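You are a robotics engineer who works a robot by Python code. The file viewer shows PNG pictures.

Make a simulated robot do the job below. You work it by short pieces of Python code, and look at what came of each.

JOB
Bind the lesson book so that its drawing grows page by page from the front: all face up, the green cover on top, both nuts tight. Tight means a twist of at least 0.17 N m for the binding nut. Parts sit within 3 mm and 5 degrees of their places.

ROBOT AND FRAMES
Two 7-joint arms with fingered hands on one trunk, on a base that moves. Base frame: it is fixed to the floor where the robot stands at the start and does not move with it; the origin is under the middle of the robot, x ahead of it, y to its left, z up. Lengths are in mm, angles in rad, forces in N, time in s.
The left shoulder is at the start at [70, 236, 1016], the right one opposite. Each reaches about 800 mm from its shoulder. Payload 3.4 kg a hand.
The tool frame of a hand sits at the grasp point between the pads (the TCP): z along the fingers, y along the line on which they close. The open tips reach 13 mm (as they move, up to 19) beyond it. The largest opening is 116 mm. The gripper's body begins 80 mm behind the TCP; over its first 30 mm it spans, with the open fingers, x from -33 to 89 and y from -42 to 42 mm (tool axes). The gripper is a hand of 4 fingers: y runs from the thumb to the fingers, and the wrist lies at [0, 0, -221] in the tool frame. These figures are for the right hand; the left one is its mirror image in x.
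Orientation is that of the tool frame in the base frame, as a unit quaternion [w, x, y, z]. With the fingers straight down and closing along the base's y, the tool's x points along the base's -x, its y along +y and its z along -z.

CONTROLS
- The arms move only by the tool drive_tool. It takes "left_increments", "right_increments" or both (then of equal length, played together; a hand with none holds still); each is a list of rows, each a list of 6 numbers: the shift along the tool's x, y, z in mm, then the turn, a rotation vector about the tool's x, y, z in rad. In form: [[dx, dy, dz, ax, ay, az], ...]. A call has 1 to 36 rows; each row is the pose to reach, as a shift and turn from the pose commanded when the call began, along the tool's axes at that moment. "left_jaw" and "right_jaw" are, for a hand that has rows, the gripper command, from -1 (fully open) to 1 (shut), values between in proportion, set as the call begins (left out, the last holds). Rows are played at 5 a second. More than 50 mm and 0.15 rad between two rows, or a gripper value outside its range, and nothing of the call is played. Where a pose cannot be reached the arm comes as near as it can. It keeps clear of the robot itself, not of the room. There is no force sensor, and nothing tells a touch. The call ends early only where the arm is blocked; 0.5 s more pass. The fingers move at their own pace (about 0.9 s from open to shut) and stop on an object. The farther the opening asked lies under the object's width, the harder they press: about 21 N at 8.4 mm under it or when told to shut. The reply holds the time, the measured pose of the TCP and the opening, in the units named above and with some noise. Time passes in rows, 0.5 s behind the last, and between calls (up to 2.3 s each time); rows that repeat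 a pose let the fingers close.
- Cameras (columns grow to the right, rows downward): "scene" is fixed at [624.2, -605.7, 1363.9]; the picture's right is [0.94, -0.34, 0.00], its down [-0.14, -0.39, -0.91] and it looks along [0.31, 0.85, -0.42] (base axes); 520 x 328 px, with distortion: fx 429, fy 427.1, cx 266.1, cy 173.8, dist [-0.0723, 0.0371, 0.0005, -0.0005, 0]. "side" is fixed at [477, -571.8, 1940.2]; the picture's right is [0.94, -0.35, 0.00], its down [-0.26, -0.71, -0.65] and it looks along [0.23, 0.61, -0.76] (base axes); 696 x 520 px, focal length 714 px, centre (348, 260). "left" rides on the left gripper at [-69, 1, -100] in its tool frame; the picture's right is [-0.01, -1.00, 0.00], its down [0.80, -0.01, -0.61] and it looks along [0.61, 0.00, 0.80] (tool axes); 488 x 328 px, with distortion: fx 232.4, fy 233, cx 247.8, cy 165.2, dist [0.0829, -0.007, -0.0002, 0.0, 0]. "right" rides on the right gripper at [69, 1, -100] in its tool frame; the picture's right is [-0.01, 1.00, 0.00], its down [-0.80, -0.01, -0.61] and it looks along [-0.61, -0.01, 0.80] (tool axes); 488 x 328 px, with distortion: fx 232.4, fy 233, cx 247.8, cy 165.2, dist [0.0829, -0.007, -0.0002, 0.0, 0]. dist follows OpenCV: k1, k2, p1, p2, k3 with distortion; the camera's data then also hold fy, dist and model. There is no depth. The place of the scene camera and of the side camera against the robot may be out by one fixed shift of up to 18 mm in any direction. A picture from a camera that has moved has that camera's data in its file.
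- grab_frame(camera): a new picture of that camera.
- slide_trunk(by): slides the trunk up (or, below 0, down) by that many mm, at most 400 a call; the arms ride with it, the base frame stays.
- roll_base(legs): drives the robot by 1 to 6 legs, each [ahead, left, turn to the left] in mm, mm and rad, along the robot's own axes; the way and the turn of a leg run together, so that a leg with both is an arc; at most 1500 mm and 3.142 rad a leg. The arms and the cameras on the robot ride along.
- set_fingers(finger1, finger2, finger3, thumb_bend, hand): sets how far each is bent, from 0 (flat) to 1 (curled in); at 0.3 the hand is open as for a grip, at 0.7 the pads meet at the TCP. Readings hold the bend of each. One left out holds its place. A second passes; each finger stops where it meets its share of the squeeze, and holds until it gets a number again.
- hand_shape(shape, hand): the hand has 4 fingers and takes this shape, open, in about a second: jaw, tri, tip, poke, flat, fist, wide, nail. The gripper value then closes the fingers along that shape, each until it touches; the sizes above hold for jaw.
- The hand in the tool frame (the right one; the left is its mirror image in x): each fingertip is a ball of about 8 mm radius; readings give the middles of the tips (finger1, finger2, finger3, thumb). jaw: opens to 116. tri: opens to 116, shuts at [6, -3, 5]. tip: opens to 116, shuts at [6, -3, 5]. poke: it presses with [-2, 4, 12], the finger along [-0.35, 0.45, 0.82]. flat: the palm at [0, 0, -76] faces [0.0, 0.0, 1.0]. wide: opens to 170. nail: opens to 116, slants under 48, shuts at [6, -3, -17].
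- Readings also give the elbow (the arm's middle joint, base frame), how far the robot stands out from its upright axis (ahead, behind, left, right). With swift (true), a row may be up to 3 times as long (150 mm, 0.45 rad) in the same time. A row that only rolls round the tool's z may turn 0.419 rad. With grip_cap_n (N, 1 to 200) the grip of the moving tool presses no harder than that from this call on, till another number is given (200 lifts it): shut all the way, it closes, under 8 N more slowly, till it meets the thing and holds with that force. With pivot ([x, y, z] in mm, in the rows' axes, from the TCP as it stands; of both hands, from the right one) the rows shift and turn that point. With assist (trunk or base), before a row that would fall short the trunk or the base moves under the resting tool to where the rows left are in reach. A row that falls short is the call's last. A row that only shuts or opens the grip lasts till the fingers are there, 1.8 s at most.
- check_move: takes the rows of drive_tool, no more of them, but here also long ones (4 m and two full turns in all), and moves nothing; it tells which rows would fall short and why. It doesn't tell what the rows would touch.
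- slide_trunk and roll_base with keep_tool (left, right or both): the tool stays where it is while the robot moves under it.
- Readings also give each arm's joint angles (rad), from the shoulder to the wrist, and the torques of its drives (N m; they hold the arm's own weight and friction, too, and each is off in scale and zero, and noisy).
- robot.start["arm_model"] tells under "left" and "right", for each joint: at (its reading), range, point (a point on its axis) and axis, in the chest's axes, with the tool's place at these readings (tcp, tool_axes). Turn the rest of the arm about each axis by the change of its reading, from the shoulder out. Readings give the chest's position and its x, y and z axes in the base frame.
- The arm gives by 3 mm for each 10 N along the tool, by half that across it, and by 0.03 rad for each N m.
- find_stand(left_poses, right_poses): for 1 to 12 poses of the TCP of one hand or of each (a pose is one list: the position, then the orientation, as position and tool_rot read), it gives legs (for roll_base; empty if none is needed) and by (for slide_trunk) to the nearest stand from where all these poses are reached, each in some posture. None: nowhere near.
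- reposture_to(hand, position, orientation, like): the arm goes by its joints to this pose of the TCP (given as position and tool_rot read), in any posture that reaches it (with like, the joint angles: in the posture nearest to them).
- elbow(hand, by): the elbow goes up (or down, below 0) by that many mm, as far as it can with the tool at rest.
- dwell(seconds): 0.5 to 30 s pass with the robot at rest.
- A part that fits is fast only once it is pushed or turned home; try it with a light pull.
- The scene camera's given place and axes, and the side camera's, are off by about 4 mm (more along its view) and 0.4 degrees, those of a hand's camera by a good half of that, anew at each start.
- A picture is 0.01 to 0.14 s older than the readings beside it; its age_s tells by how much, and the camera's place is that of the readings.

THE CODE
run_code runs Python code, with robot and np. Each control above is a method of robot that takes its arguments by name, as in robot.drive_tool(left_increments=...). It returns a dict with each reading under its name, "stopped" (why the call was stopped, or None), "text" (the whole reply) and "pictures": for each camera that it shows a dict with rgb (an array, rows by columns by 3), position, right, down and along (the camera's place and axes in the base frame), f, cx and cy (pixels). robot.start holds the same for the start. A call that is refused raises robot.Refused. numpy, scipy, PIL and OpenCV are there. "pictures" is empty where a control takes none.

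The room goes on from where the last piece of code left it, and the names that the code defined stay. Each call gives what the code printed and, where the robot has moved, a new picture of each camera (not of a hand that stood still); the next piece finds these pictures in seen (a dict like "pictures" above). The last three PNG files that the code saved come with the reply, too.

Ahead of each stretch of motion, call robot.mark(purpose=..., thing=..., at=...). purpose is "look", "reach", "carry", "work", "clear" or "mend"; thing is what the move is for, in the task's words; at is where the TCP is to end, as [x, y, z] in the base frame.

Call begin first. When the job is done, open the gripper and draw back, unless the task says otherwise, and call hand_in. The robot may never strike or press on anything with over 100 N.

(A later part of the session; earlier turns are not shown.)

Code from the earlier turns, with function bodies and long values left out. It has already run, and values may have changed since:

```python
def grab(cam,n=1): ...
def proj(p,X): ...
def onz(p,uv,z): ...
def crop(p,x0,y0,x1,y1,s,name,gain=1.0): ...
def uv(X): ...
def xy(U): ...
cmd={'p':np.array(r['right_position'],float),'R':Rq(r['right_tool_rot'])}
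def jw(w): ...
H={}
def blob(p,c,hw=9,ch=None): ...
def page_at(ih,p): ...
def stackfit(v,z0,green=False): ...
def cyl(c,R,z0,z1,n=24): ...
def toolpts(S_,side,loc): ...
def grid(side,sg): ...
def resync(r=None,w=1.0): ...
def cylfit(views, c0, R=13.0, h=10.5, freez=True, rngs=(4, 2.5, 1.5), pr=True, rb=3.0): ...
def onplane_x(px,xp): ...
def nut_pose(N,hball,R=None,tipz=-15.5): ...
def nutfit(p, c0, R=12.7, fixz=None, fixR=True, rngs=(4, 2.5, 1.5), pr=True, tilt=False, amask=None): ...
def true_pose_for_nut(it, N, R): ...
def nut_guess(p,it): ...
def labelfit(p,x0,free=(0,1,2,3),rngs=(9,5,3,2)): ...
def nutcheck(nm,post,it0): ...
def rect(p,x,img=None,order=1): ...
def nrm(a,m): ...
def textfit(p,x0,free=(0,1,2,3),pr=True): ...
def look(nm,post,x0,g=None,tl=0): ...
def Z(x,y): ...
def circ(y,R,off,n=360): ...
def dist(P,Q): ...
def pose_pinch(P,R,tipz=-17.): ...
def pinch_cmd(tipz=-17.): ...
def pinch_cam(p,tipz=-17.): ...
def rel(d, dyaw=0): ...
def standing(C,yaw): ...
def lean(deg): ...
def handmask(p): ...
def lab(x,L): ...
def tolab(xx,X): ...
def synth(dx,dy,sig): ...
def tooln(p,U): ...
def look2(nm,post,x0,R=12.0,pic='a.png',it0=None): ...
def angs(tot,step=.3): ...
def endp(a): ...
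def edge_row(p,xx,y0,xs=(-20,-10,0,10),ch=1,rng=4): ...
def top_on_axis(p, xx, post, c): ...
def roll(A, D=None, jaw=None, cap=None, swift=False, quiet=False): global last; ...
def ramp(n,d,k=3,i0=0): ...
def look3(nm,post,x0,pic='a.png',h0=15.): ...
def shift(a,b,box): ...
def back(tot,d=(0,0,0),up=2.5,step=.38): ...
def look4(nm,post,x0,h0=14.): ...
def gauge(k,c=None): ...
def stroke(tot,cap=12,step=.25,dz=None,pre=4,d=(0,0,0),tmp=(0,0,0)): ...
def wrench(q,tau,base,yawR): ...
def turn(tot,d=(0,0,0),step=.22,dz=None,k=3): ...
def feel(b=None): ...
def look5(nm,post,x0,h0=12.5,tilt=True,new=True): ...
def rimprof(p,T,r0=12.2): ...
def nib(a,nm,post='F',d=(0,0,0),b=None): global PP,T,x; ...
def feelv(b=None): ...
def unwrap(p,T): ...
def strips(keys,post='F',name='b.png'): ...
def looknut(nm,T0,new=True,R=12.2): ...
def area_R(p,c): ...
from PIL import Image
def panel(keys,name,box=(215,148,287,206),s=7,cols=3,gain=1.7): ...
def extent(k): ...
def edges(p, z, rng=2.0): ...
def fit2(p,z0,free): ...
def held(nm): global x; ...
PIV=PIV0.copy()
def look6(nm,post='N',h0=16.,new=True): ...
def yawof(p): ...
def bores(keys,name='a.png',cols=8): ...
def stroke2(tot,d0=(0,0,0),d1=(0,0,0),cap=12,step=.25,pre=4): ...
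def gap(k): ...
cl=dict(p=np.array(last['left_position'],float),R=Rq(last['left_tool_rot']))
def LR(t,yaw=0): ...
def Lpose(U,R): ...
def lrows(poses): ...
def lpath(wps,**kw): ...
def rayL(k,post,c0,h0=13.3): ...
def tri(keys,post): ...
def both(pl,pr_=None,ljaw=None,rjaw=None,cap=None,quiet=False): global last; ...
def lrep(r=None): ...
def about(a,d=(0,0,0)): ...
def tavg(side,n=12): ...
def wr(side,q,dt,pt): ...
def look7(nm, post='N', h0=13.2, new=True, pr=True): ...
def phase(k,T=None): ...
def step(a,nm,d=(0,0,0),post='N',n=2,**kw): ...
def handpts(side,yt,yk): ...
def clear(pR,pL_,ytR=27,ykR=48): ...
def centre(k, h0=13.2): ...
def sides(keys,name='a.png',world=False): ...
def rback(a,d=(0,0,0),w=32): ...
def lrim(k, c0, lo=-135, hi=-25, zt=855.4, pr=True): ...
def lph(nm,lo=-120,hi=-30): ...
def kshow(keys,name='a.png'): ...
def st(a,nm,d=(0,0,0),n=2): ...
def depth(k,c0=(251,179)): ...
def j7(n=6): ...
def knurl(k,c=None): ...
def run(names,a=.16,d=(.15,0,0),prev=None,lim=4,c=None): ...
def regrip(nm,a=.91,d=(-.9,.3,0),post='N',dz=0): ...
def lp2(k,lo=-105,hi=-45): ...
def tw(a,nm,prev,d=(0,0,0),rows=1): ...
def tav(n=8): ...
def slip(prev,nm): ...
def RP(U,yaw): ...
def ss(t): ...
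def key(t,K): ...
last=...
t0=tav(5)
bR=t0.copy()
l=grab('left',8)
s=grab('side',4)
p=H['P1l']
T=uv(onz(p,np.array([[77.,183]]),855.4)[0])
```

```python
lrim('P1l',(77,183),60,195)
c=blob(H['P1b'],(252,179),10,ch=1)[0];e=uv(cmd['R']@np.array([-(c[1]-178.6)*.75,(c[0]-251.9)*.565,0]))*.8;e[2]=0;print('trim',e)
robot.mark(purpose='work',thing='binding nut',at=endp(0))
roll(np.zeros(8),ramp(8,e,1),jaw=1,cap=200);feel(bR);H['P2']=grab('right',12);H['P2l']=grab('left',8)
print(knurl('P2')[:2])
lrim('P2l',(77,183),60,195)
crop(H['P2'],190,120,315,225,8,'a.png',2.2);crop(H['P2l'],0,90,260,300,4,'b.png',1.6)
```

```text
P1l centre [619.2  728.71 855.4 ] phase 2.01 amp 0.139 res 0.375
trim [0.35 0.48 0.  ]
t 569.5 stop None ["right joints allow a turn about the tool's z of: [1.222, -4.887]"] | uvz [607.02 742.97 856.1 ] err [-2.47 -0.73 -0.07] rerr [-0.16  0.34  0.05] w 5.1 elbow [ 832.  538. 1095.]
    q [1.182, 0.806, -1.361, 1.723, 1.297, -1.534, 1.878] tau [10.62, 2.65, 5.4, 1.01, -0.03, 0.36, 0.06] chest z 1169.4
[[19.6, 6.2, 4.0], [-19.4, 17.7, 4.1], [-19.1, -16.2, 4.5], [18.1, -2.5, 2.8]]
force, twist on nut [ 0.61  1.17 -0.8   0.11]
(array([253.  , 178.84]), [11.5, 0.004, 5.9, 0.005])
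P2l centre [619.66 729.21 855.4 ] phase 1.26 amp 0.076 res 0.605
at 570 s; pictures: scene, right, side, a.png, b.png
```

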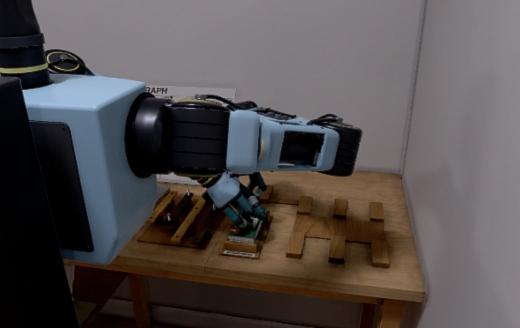

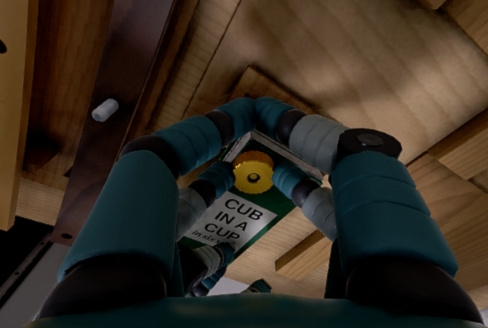

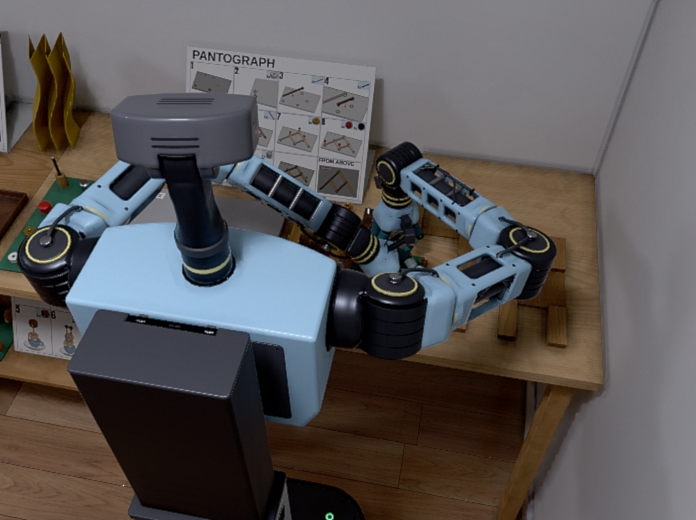

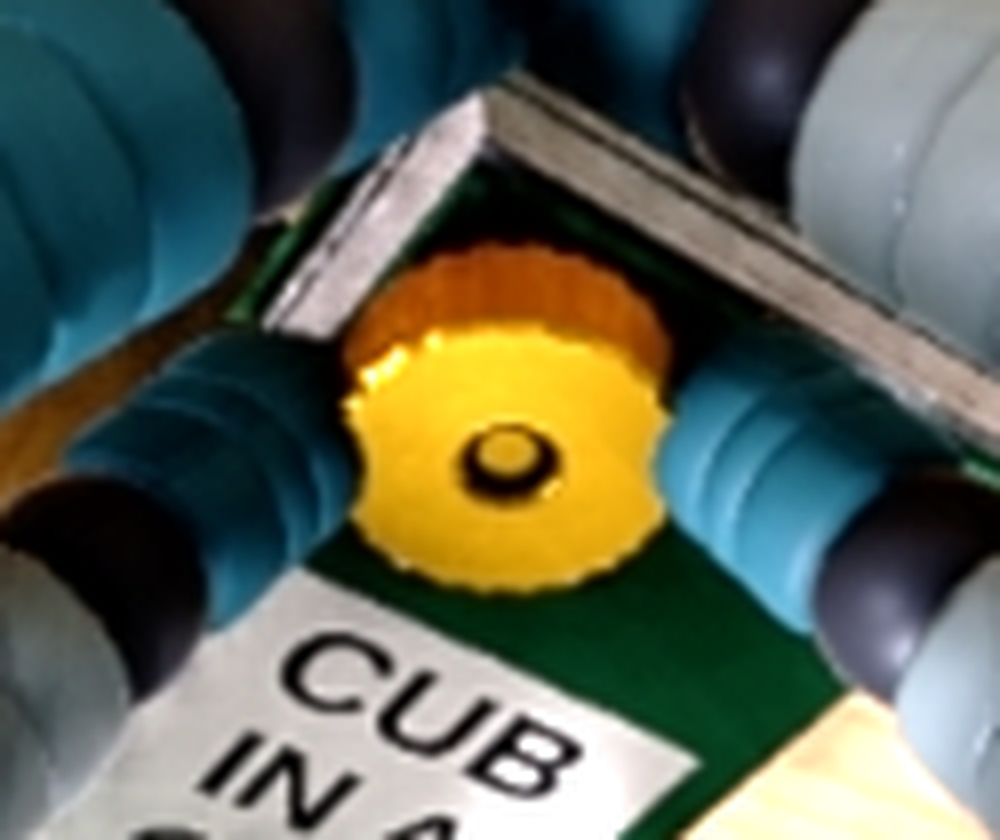

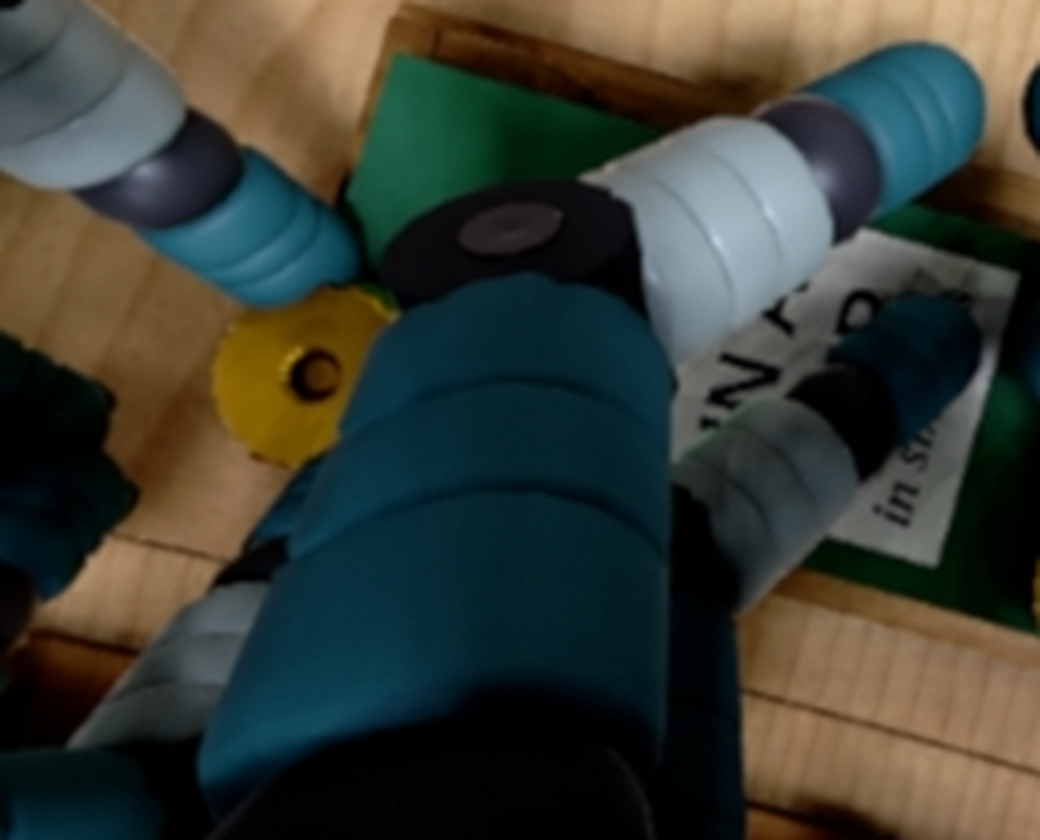

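```python
T0=tav(3);print(last['right_fingertips'])
r=robot.dwell(seconds=.5);print(r['right_fingertips'],uv(r['right_position'])-uv(cmd['p']))
H['P2']=grab('right',12);print(knurl('P2')[:2])
```

```text
tau [11.16  2.73  5.32  1.39 -0.15  0.3   0.1 ] j7 [0.03 0.13 0.14]
[[19.6, 6.2, 4.0], [-19.4, 17.7, 4.1], [-19.1, -16.2, 4.5], [18.1, -2.5, 2.8]]
[[19.6, 6.2, 4.0], [-19.4, 17.7, 4.1], [-19.1, -16.2, 4.5], [18.1, -2.5, 2.8]] [-2.25 -0.7  -0.27]
(array([252.79, 178.77]), [11.3, 0.004, 5.8, 0.006])
at 572 s; pictures: scene, side
```

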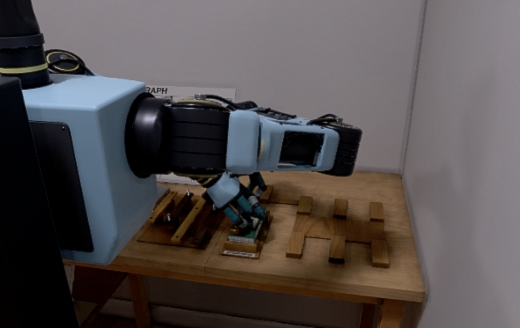

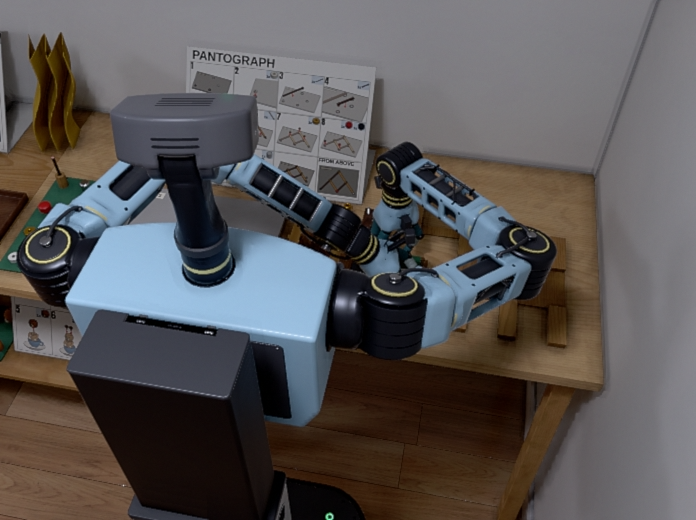

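```python
def ph1(k):
    look7(k,'F',new=False,pr=False);T=centre(k);o=phase(k,T);print(k,'yaw %.1f'%yawof(H[k]),'top',T,'phase',o);return o
ph1('P1b');ph1('P2')
tw(.18,'P3','P2');ph1('P3');H['P3l']=grab('left',8);lrim('P3l',(76,183),75,180)
panel(['P2','P3'],'a.png',box=(212,140,294,206),s=8,cols=2,gain=2.0)
```

```text
P1b yaw -145.4 top [619.89 731.5  854.75] phase [(0.42, 0.009), (9.81, 0.108), (10.27, 0.121), (12.09, 0.239)]
P2 yaw -145.6 top [619.85 730.85 854.76] phase [(14.73, 0.004), (9.71, 0.103), (11.44, 0.149), (11.04, 0.23)]
t 572.4 stop None ["right joints allow a turn about the tool's z of: [1.047, -5.061]"] | uvz [611.77 744.05 855.1 ] err [-0.7  -1.43 -1.07] rerr [-0.02 -0.03  0.23] w 5.2 elbow [ 833.  533. 1096.]
    q [1.169, 0.803, -1.344, 1.71, 1.288, -1.545, 2.04] tau [10.9, 2.48, 5.51, 0.92, -0.42, 0.17, 0.3] chest z 1169.4
[[19.6, 6.2, 4.0], [-19.4, 17.7, 4.1], [-19.1, -16.2, 4.5], [18.1, -2.5, 2.8]]
force, twist on nut [ 1.88  1.89 -0.43 -0.15]
   >> P3 hand turned 10.0 slip (mod 15) 4.7 7.0 [1.0, 0.003, 12.8, 0.009] bore [252.79 178.77] -> [252.43 179.46]
P3 yaw -155.6 top [620.9  729.72 855.11] phase [(6.08, 0.003), (9.85, 0.132), (9.24, 0.115), (10.12, 0.244)]
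P3l centre [619.09 728.78 855.4 ] phase 3.01 amp 0.101 res 0.527
at 572 s; pictures: scene, right, side, a.png
```

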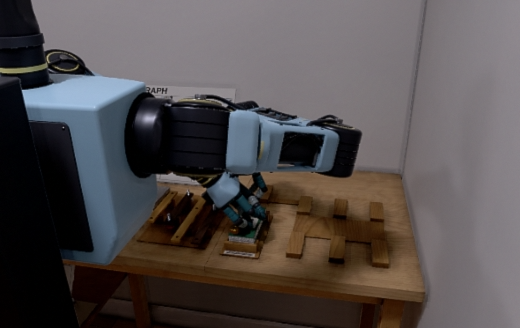

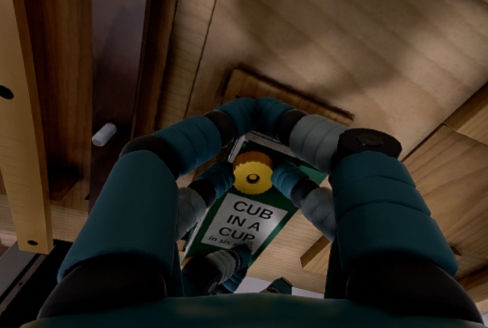

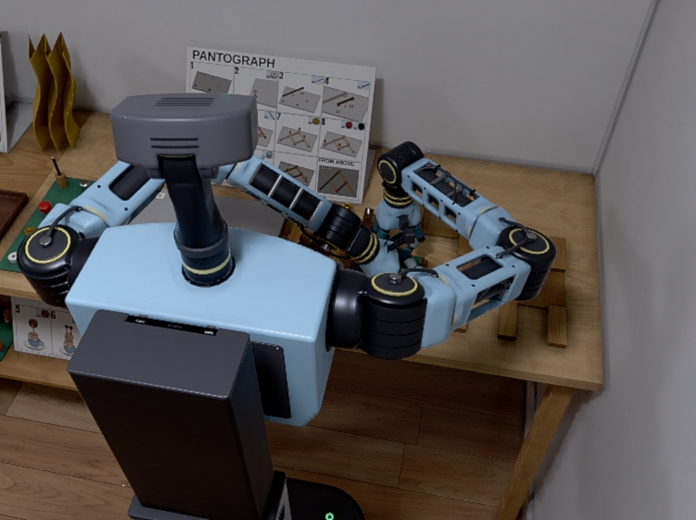

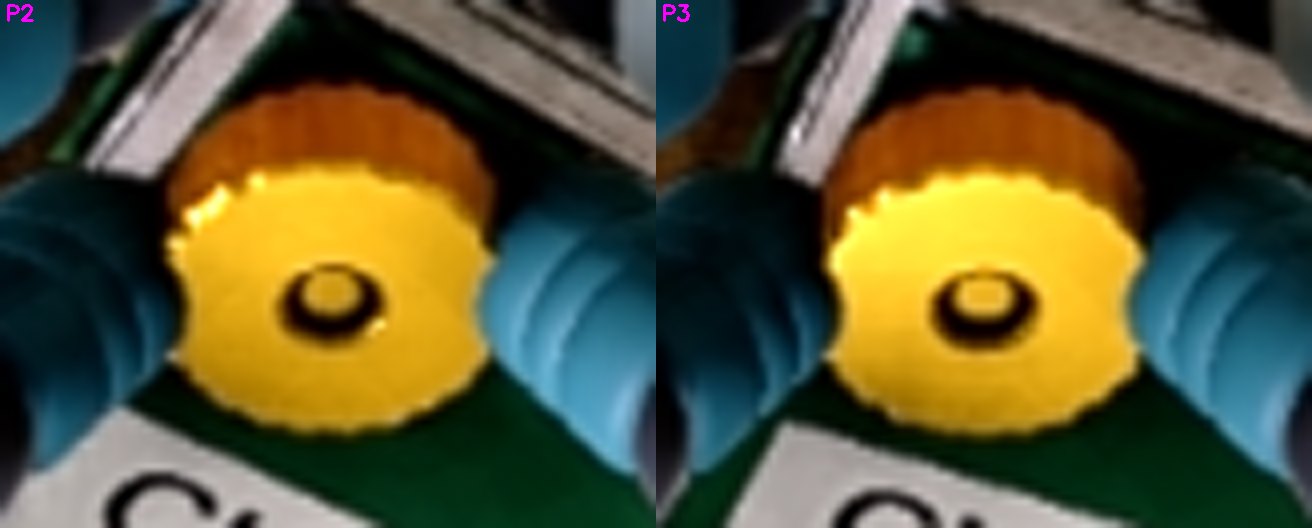

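```python
tw(.18,'P4','P3');ph1('P4');H['P4l']=grab('left',8);lrim('P4l',(76,183),75,180)
panel(['P3','P4'],'a.png',box=(212,140,294,206),s=8,cols=2,gain=1.8)
```

```text
t 573.3 stop None ["right joints allow a turn about the tool's z of: [0.873, -5.236]"] | uvz [614.96 745.93 855.1 ] err [-0.76 -0.77 -1.08] rerr [-0.06  0.23  0.52] w 5.2 elbow [ 832.  532. 1095.]
    q [1.155, 0.81, -1.325, 1.709, 1.283, -1.552, 2.203] tau [11.61, 3.48, 5.75, 1.03, -0.27, 0.32, 0.54] chest z 1169.4
[[19.6, 6.2, 4.0], [-19.4, 17.7, 4.1], [-19.1, -16.2, 4.5], [18.1, -2.5, 2.8]]
force, twist on nut [ 1.34  1.91  0.65 -0.38]
   >> P4 hand turned 9.9 slip (mod 15) 8.2 9.0 [7.5, 0.01, 5.9, 0.015] bore [252.43 179.46] -> [252.49 178.43]
P4 yaw -165.5 top [620.59 729.71 855.92] phase [(6.21, 0.012), (8.24, 0.094), (9.23, 0.135), (8.84, 0.168)]
P4l centre [617.39 729.02 855.4 ] phase 4.79 amp 0.206 res 0.655
at 573 s; pictures: scene, right, side, a.png
```

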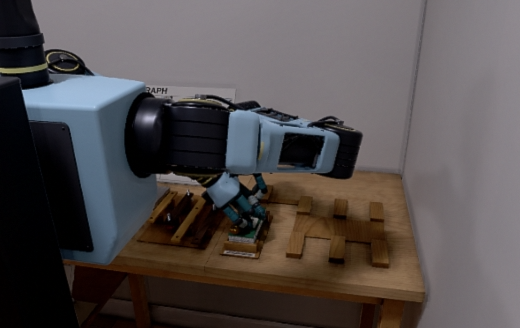

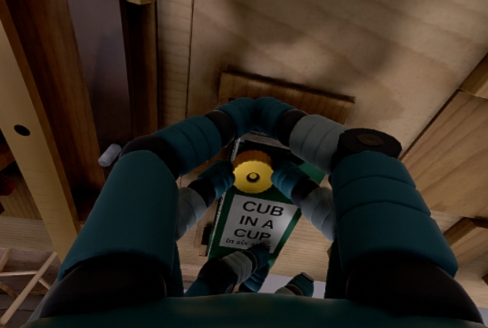

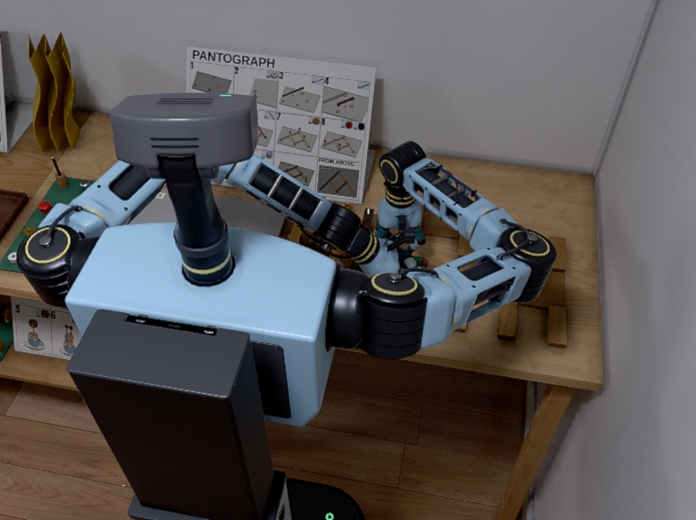

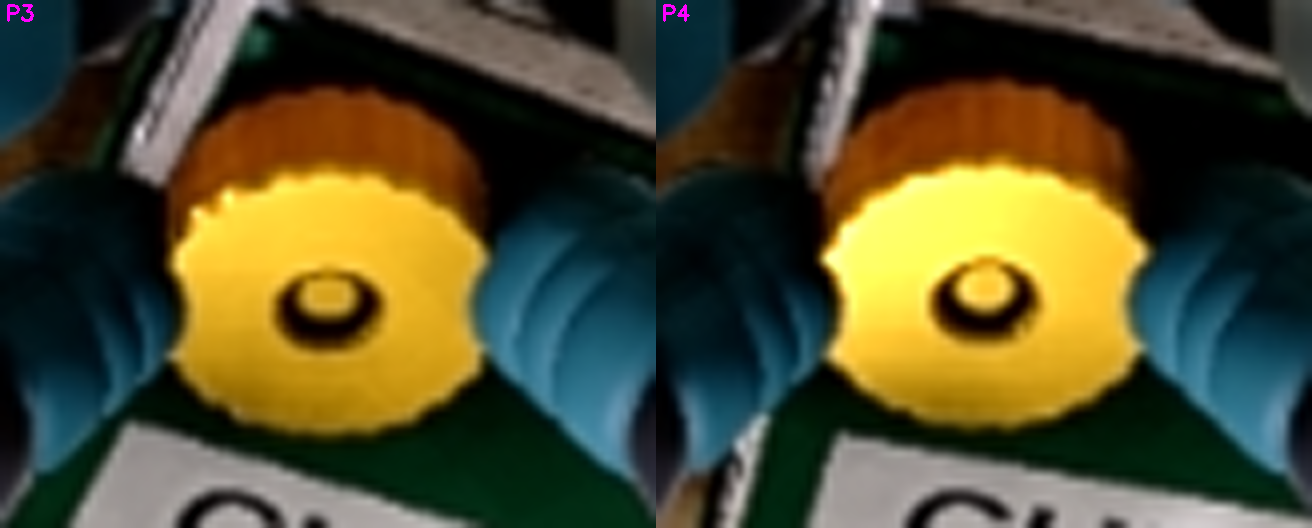

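```python
T1=tav(6);print(wrench(last['right_joint angles'],T1,t0,0))
H['P4b']=grab('right',12);ph1('P4b');print(knurl('P4b')[:2])
```

```text
tau [12.05  3.12  5.94  1.06 -0.3   0.3   0.45] j7 [0.44 0.49 0.45 0.43 0.45 0.41]
[ 1.37  2.03  1.49 -0.28]
P4b yaw -165.4 top [620.59 729.69 855.9 ] phase [(6.06, 0.011), (8.04, 0.09), (9.36, 0.149), (8.61, 0.174)]
(array([252.41, 178.45]), [7.3, 0.009, 6.0, 0.015])
at 576 s; pictures: scene, side, a.png
```

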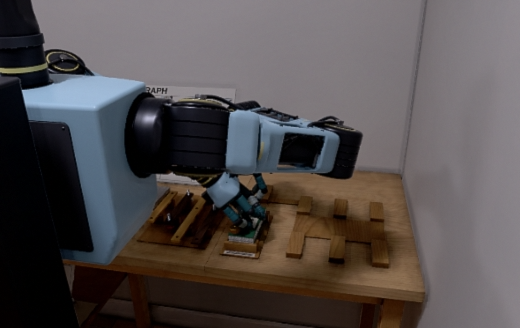

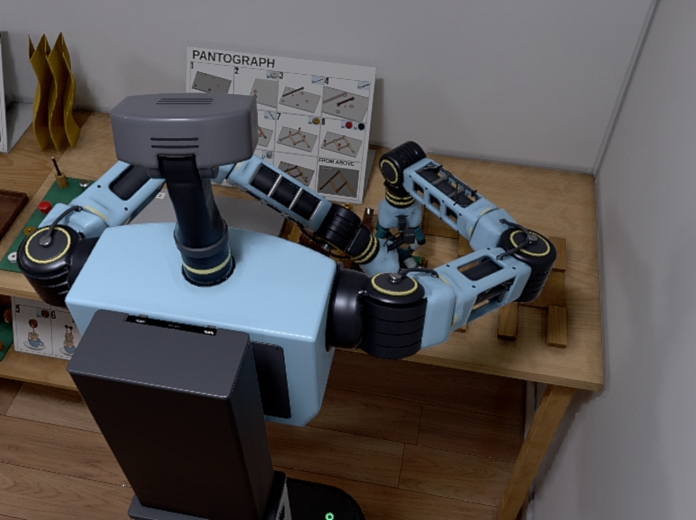

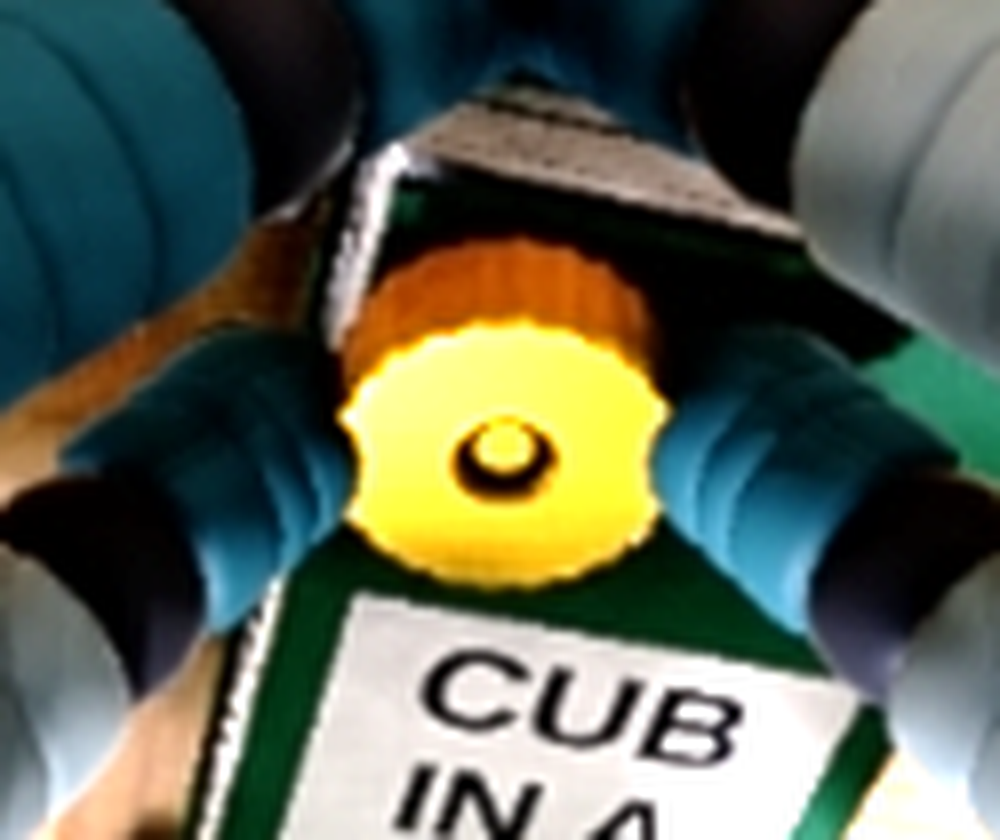

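```python
tw(.11,'P5','P4b');ph1('P5');print(j7(3))
panel(['P4b','P5'],'a.png',box=(212,140,294,206),s=8,cols=2,gain=1.6)
```

```text
t 577.1 stop None ["right joints allow a turn about the tool's z of: [0.698, -5.236]"] | uvz [616.58 747.88 856.1 ] err [-1.22  0.73 -0.09] rerr [-0.06  0.23 -0.01] w 5.1 elbow [ 831.  532. 1090.]
    q [1.147, 0.81, -1.311, 1.703, 1.278, -1.553, 2.313] tau [8.62, 3.7, 4.03, 2.57, 0.87, -0.77, 0.29] chest z 1169.9
[[19.6, 6.2, 4.0], [-19.4, 17.7, 4.1], [-19.1, -16.2, 4.5], [18.1, -2.5, 2.8]]
force, twist on nut [ 1.98 -5.96 -0.01 -0.12]
   >> P5 hand turned 6.8 slip (mod 15) 9.6 8.3 [1.9, 0.014, 14.3, 0.019] bore [252.41 178.45] -> [252.34 182.05]
P5 yaw -172.2 top [621.19 730.64 855.5 ] phase [(9.45, 0.008), (9.08, 0.091), (9.26, 0.133), (9.51, 0.177)]
j7 [0.32, 0.29, 0.29] mean 0.300
0.3
at 579 s; pictures: scene, right, side, a.png
```

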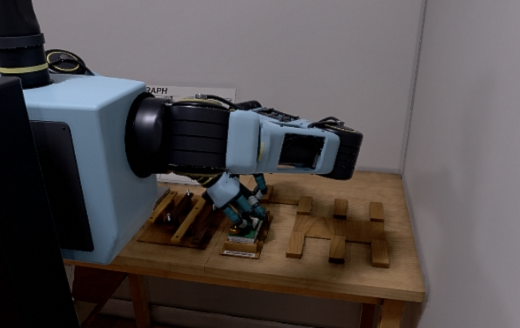

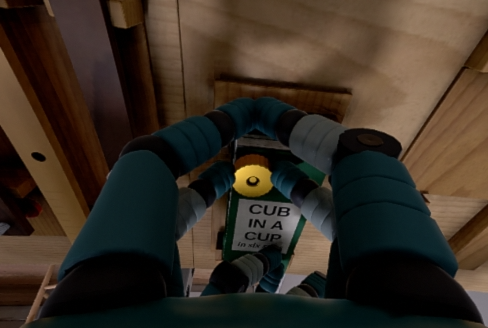

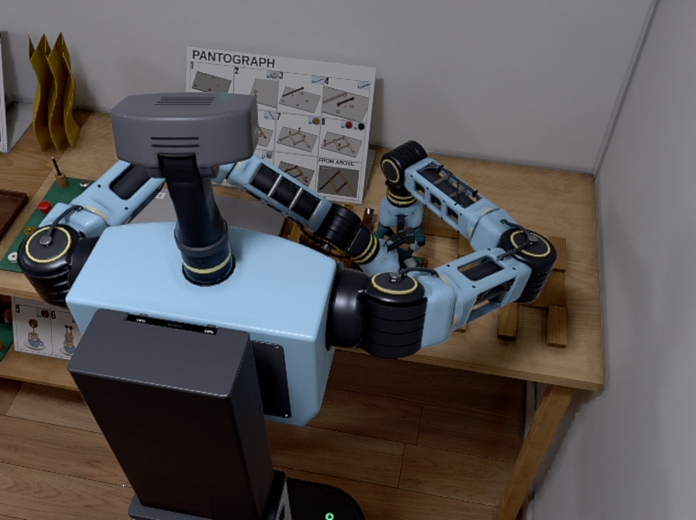

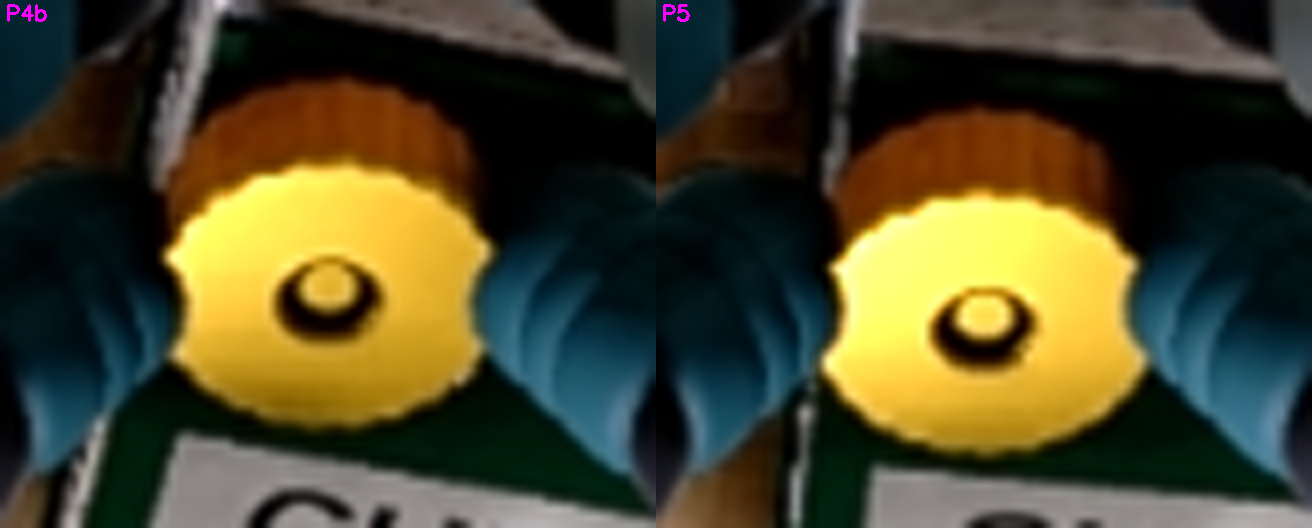

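```python
tw(.13,'P6','P5',d=(0,-.3,0));ph1('P6')
panel(['P5','P6'],'a.png',box=(212,140,294,206),s=8,cols=2,gain=1.6)
```

```text
t 579.5 stop None ["right joints allow a turn about the tool's z of: [0.524, -5.411]"] | uvz [619.18 749.74 856.3 ] err [-1.11  2.66  0.1 ] rerr [0.36 0.27 0.25] w 4.9 elbow [ 832.  527. 1090.]
    q [1.134, 0.817, -1.295, 1.707, 1.269, -1.555, 2.431] tau [8.8, 3.19, 3.91, 2.55, 1.28, -0.68, 0.46] chest z 1169.9
[[19.6, 6.2, 4.0], [-19.4, 17.7, 4.1], [-19.1, -16.2, 4.5], [18.1, -2.5, 2.8]]
force, twist on nut [ 0.51 -7.04  0.47 -0.27]
   >> P6 hand turned 7.3 slip (mod 15) 5.8 7.4 [7.5, 0.023, 6.5, 0.027] bore [252.34 182.05] -> [252.8  183.77]
P6 yaw -179.5 top [621.53 728.38 854.72] phase [(9.53, 0.019), (9.8, 0.108), (9.7, 0.124), (9.0, 0.198)]
at 579 s; pictures: scene, right, side, a.png
```

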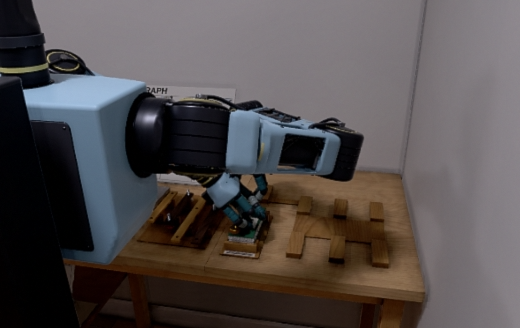

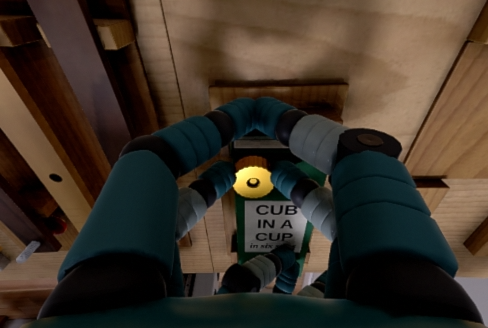

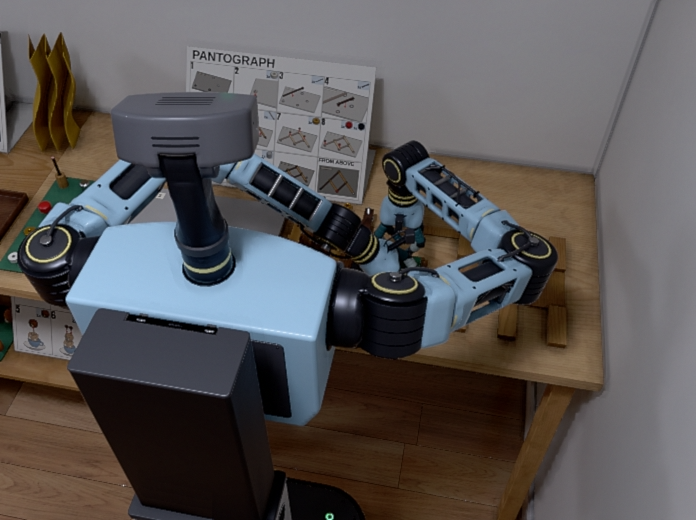

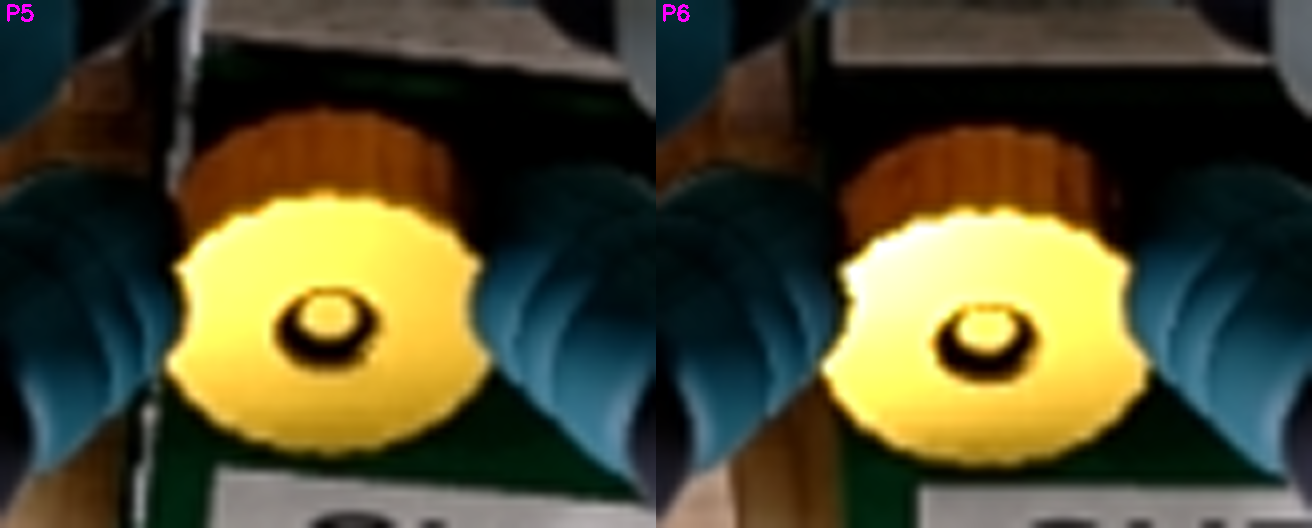

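```python
T2=tav(4);print(wrench(last['right_joint angles'],T2,t0,0))
H['P6b']=grab('right',12);ph1('P6b');print(knurl('P6b')[:2]);print(last['right_fingertips'])
lrep(robot.dwell(seconds=.5))
```

```text
tau [ 9.02  2.67  3.66  2.73  1.36 -0.76  0.37] j7 [0.41 0.36 0.33 0.37]
[ 0.42 -7.56  0.8  -0.18]
P6b yaw -179.5 top [621.33 728.37 854.81] phase [(9.17, 0.021), (9.5, 0.137), (9.48, 0.111), (8.95, 0.139)]
(array([252.78, 183.86]), [9.3, 0.025, 8.3, 0.032])
[[19.6, 6.2, 4.0], [-19.4, 17.7, 4.1], [-19.1, -16.2, 4.5], [18.1, -2.5, 2.8]]
LEFT tcp [659.36 642.42 866.1 ] err [-0.16 -0.38  6.32] rerr [-0.07  0.07 -0.04] low tips [644.87 648.56 851.42] [651.54 630.4  850.53] elbow [ 257.  590. 1187.] 
    q [1.688, -0.197, -2.087, 1.532, -1.967, 0.433, -0.789] tau [5.08, 0.72, -1.76, -0.14, 0.38, 1.54, -0.07] [[-18.2, 10.0, 3.8], [18.8, 9.9, 3.4], [18.3, -9.4, 5.0], [-19.6, -9.3, 5.5]]
at 582 s; pictures: scene, side, a.png
```

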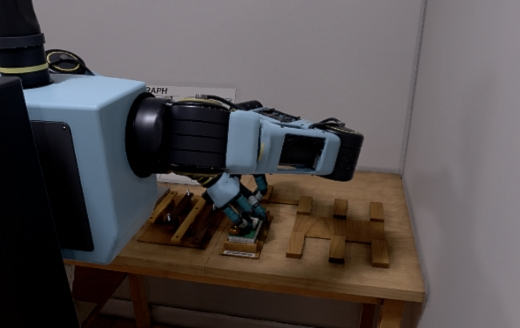

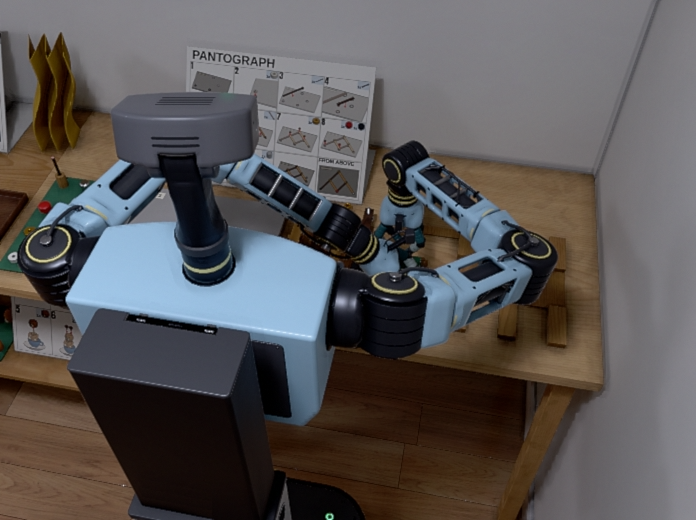

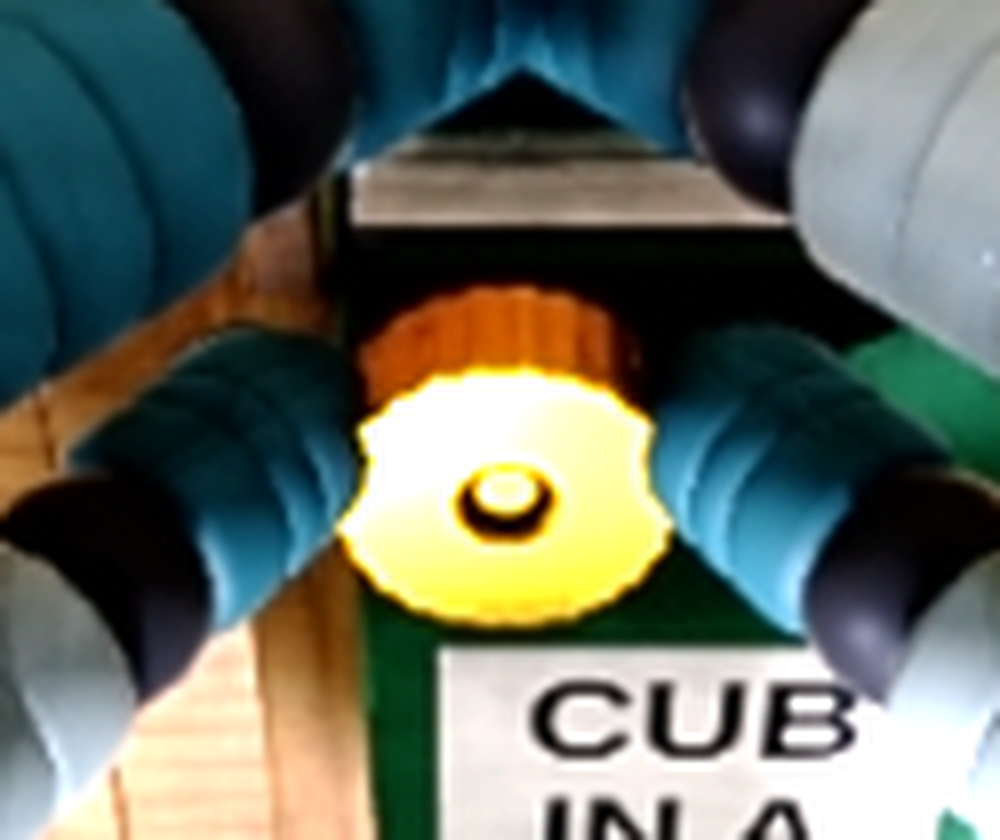

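```python
ks=list(H.keys());print(ks[-75:])
for k in ks[-75:]:
    if k.endswith('l'):continue
    try:print(k,'yaw %.0f'%yawof(H[k]),uv(H[k]['position']).round(),depth(k))
    except Exception as e:pass
```

```text
['N42l', 'N43', 'N43l', 'N44', 'N44l', 'N45', 'N45l', 'N46', 'N46l', 'N47', 'N48', 'N48l', 'N49', 'N49l', 'N50', 'N50l', 'N51', 'N51l', 'N52', 'N52l', 'N53', 'N53l', 'N54o', 'N54ol', 'N54', 'N55', 'N55l', 'N56', 'N56l', 'N57', 'N58', 'N59', 'N60o', 'N60ol', 'N60', 'N61', 'N62', 'N63', 'N64', 'N65', 'N66', 'N66l', 'N67', 'N67l', 'N68', 'N69', 'N70', 'N71', 'N72', 'N73o', 'N73ol', 'N73', 'N74', 'N75', 'N76', 'N77', 'N78', 'N79', 'N80', 'N80l', 'P0', 'P0l', 'P1', 'P1b', 'P1l', 'P2', 'P2l', 'P3', 'P3l', 'P4', 'P4l', 'P4b', 'P5', 'P6', 'P6b']
N43 yaw -7 [609. 526. 956.] 5.7
N44 yaw -16 [596. 529. 955.] 4.25
N45 yaw -25 [582. 534. 954.] 5.05
N46 yaw 26 [660. 535. 956.] 1.4
N47 yaw 26 [660. 533. 956.] 1.45
N48 yaw 18 [647. 530. 955.] 1.85
N49 yaw 9 [635. 527. 955.] 7.35
N50 yaw 1 [623. 526. 954.] 5.4
N51 yaw -8 [609. 526. 955.] 5.0
N52 yaw -17 [595. 530. 956.] 4.55
N53 yaw -26 [582. 535. 955.] 5.15
N54o yaw 25 [659. 533. 955.] 2.2
N54 yaw 25 [659. 533. 955.] 4.0
N55 yaw 15 [644. 529. 956.] 2.0
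N56 yaw 8 [633. 527. 955.] 2.35
N57 yaw -7 [610. 526. 956.] 5.95
N58 yaw -17 [596. 528. 955.] 1.5
N59 yaw -28 [580. 535. 955.] 5.15
N60o yaw 25 [658. 532. 955.] 5.35
N60 yaw 25 [658. 533. 955.] 1.6
N61 yaw 15 [643. 529. 956.] 4.05
N62 yaw 5 [628. 526. 955.] 1.35
N63 yaw -5 [612. 527. 956.] 4.8
N64 yaw -16 [596. 530. 955.] 5.05
N65 yaw -27 [579. 533. 956.] 5.05
N66 yaw -27 [579. 535. 956.] 5.05
N67 yaw 26 [659. 534. 955.] 1.65
N68 yaw 26 [660. 534. 954.] 7.65
N69 yaw 2 [623. 524. 956.] 5.15
N70 yaw 1 [623. 524. 955.] 5.0
N71 yaw -18 [594. 528. 954.] 4.7
N72 yaw -28 [581. 535. 956.] 5.05
N73o yaw 25 [659. 532. 956.] 1.45
N73 yaw 25 [659. 532. 956.] 5.0
N74 yaw 25 [655. 531. 956.] 1.35
N75 yaw 25 [654. 531. 955.] 4.0
N76 yaw 25 [653. 531. 956.] 4.95
N77 yaw -0 [618. 527. 956.] 5.2
N78 yaw -1 [620. 519. 954.] 5.0
N79 yaw -1 [619. 520. 956.] 5.1
N80 yaw -1 [619. 527. 957.] 4.15
P0 yaw -134 [556. 789. 971.] 3.35
P1 yaw -145 [570. 801. 955.] 4.1
P1b yaw -145 [570. 801. 956.] 3.95
P2 yaw -146 [570. 801. 955.] 4.9
P3 yaw -156 [583. 808. 955.] 4.9
P4 yaw -165 [597. 813. 957.] 4.8
P4b yaw -165 [597. 813. 957.] 4.85
P5 yaw -172 [607. 818. 956.] 4.85
P6 yaw -179 [619. 818. 957.] 4.8
P6b yaw -180 [619. 818. 957.] 4.7
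at 582 s; pictures: none, as the robot has not moved
```

```python
robot.mark(purpose='clear',thing='binding nut',at=endp(0))
roll(np.zeros(1),None,jaw=jw(34))
T3=tav(5)
q=last['right_joint angles']
print('P6 twist against released',wrench(q,T2,T3,0))
print('P4 twist against released',wrench([1.155,0.81,-1.325,1.709,1.283,-1.552,2.203],T1,T3,0))
H['P7']=grab('right',12);ph1('P7');H['P7l']=grab('left',8);crop(H['P7l'],0,90,260,300,4,'b.png',1.6)
```

```text
t 583.4 stop None ["right joints allow a turn about the tool's z of: [0.524, -5.411]"] | uvz [619.41 746.93 855.5 ] err [-0.89 -0.15 -0.7 ] rerr [0.1  0.28 0.15] w 32.9 elbow [ 834.  530. 1091.]
    q [1.134, 0.815, -1.297, 1.707, 1.271, -1.557, 2.436] tau [10.38, 1.76, 5.41, 1.8, 0.18, 0.3, 0.26] chest z 1170.0
[[18.7, 25.0, 5.3], [-18.7, 25.0, 5.2], [-19.1, -24.3, 4.8], [18.8, -24.8, 5.0]]
tau [10.85  2.41  4.95  1.68  0.2   0.26  0.22] j7 [0.23 0.2  0.23 0.21 0.24]
P6 twist against released [ 0.32 -7.45  1.01 -0.15]
P4 twist against released [ 1.25  2.14  1.68 -0.26]
P7 yaw -179.8 top [621.1  728.82 855.57] phase [(10.58, 0.019), (9.41, 0.107), (9.93, 0.131), (9.97, 0.165)]
at 586 s; pictures: scene, right, side, a.png, b.png
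```

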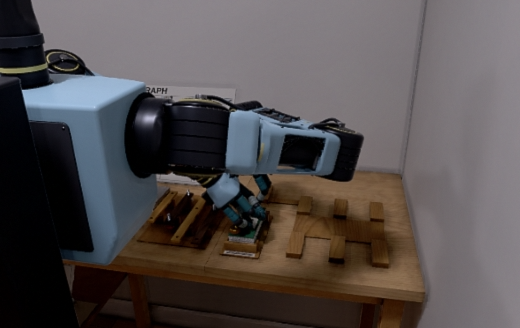

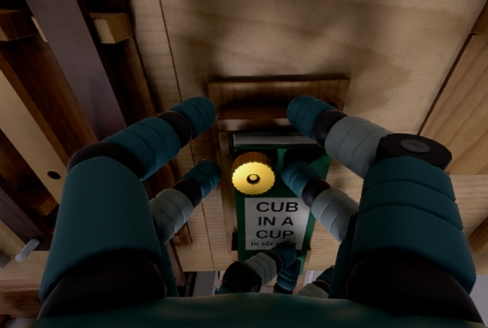

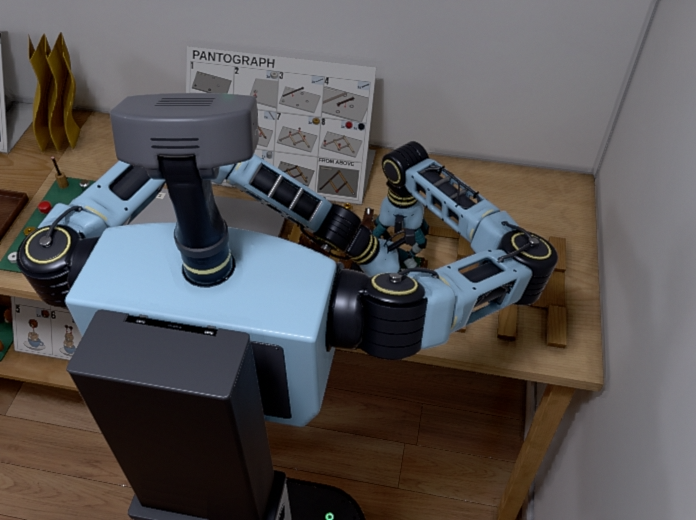

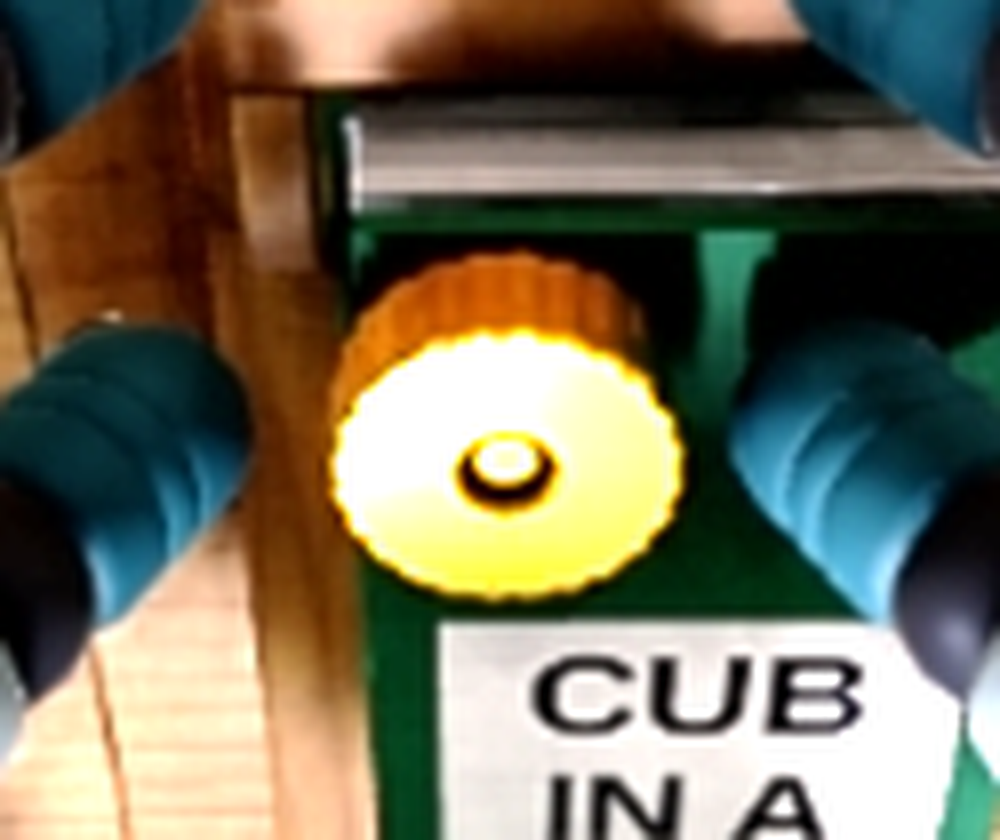

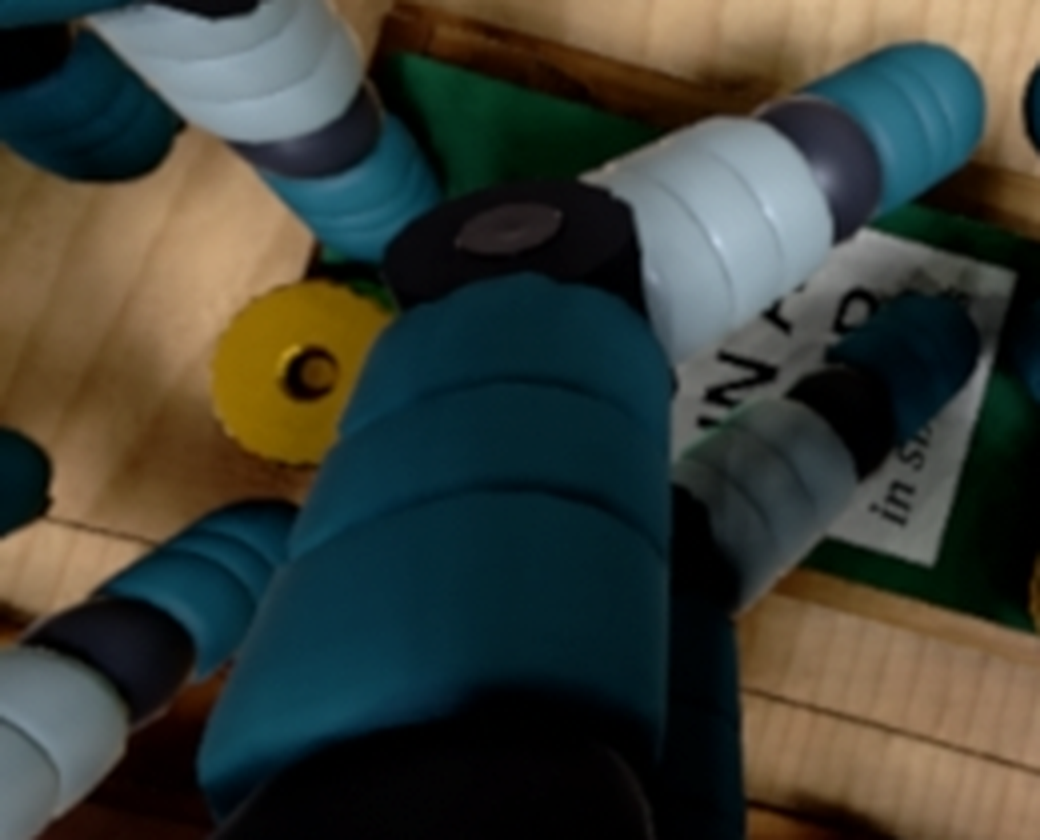

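```python
print(uv(cmd['p']),uv(cl['p']))
```

```text
[620.29 747.08 856.2 ] [659.52 642.8  859.78]
at 586 s; pictures: none, as the robot has not moved
```

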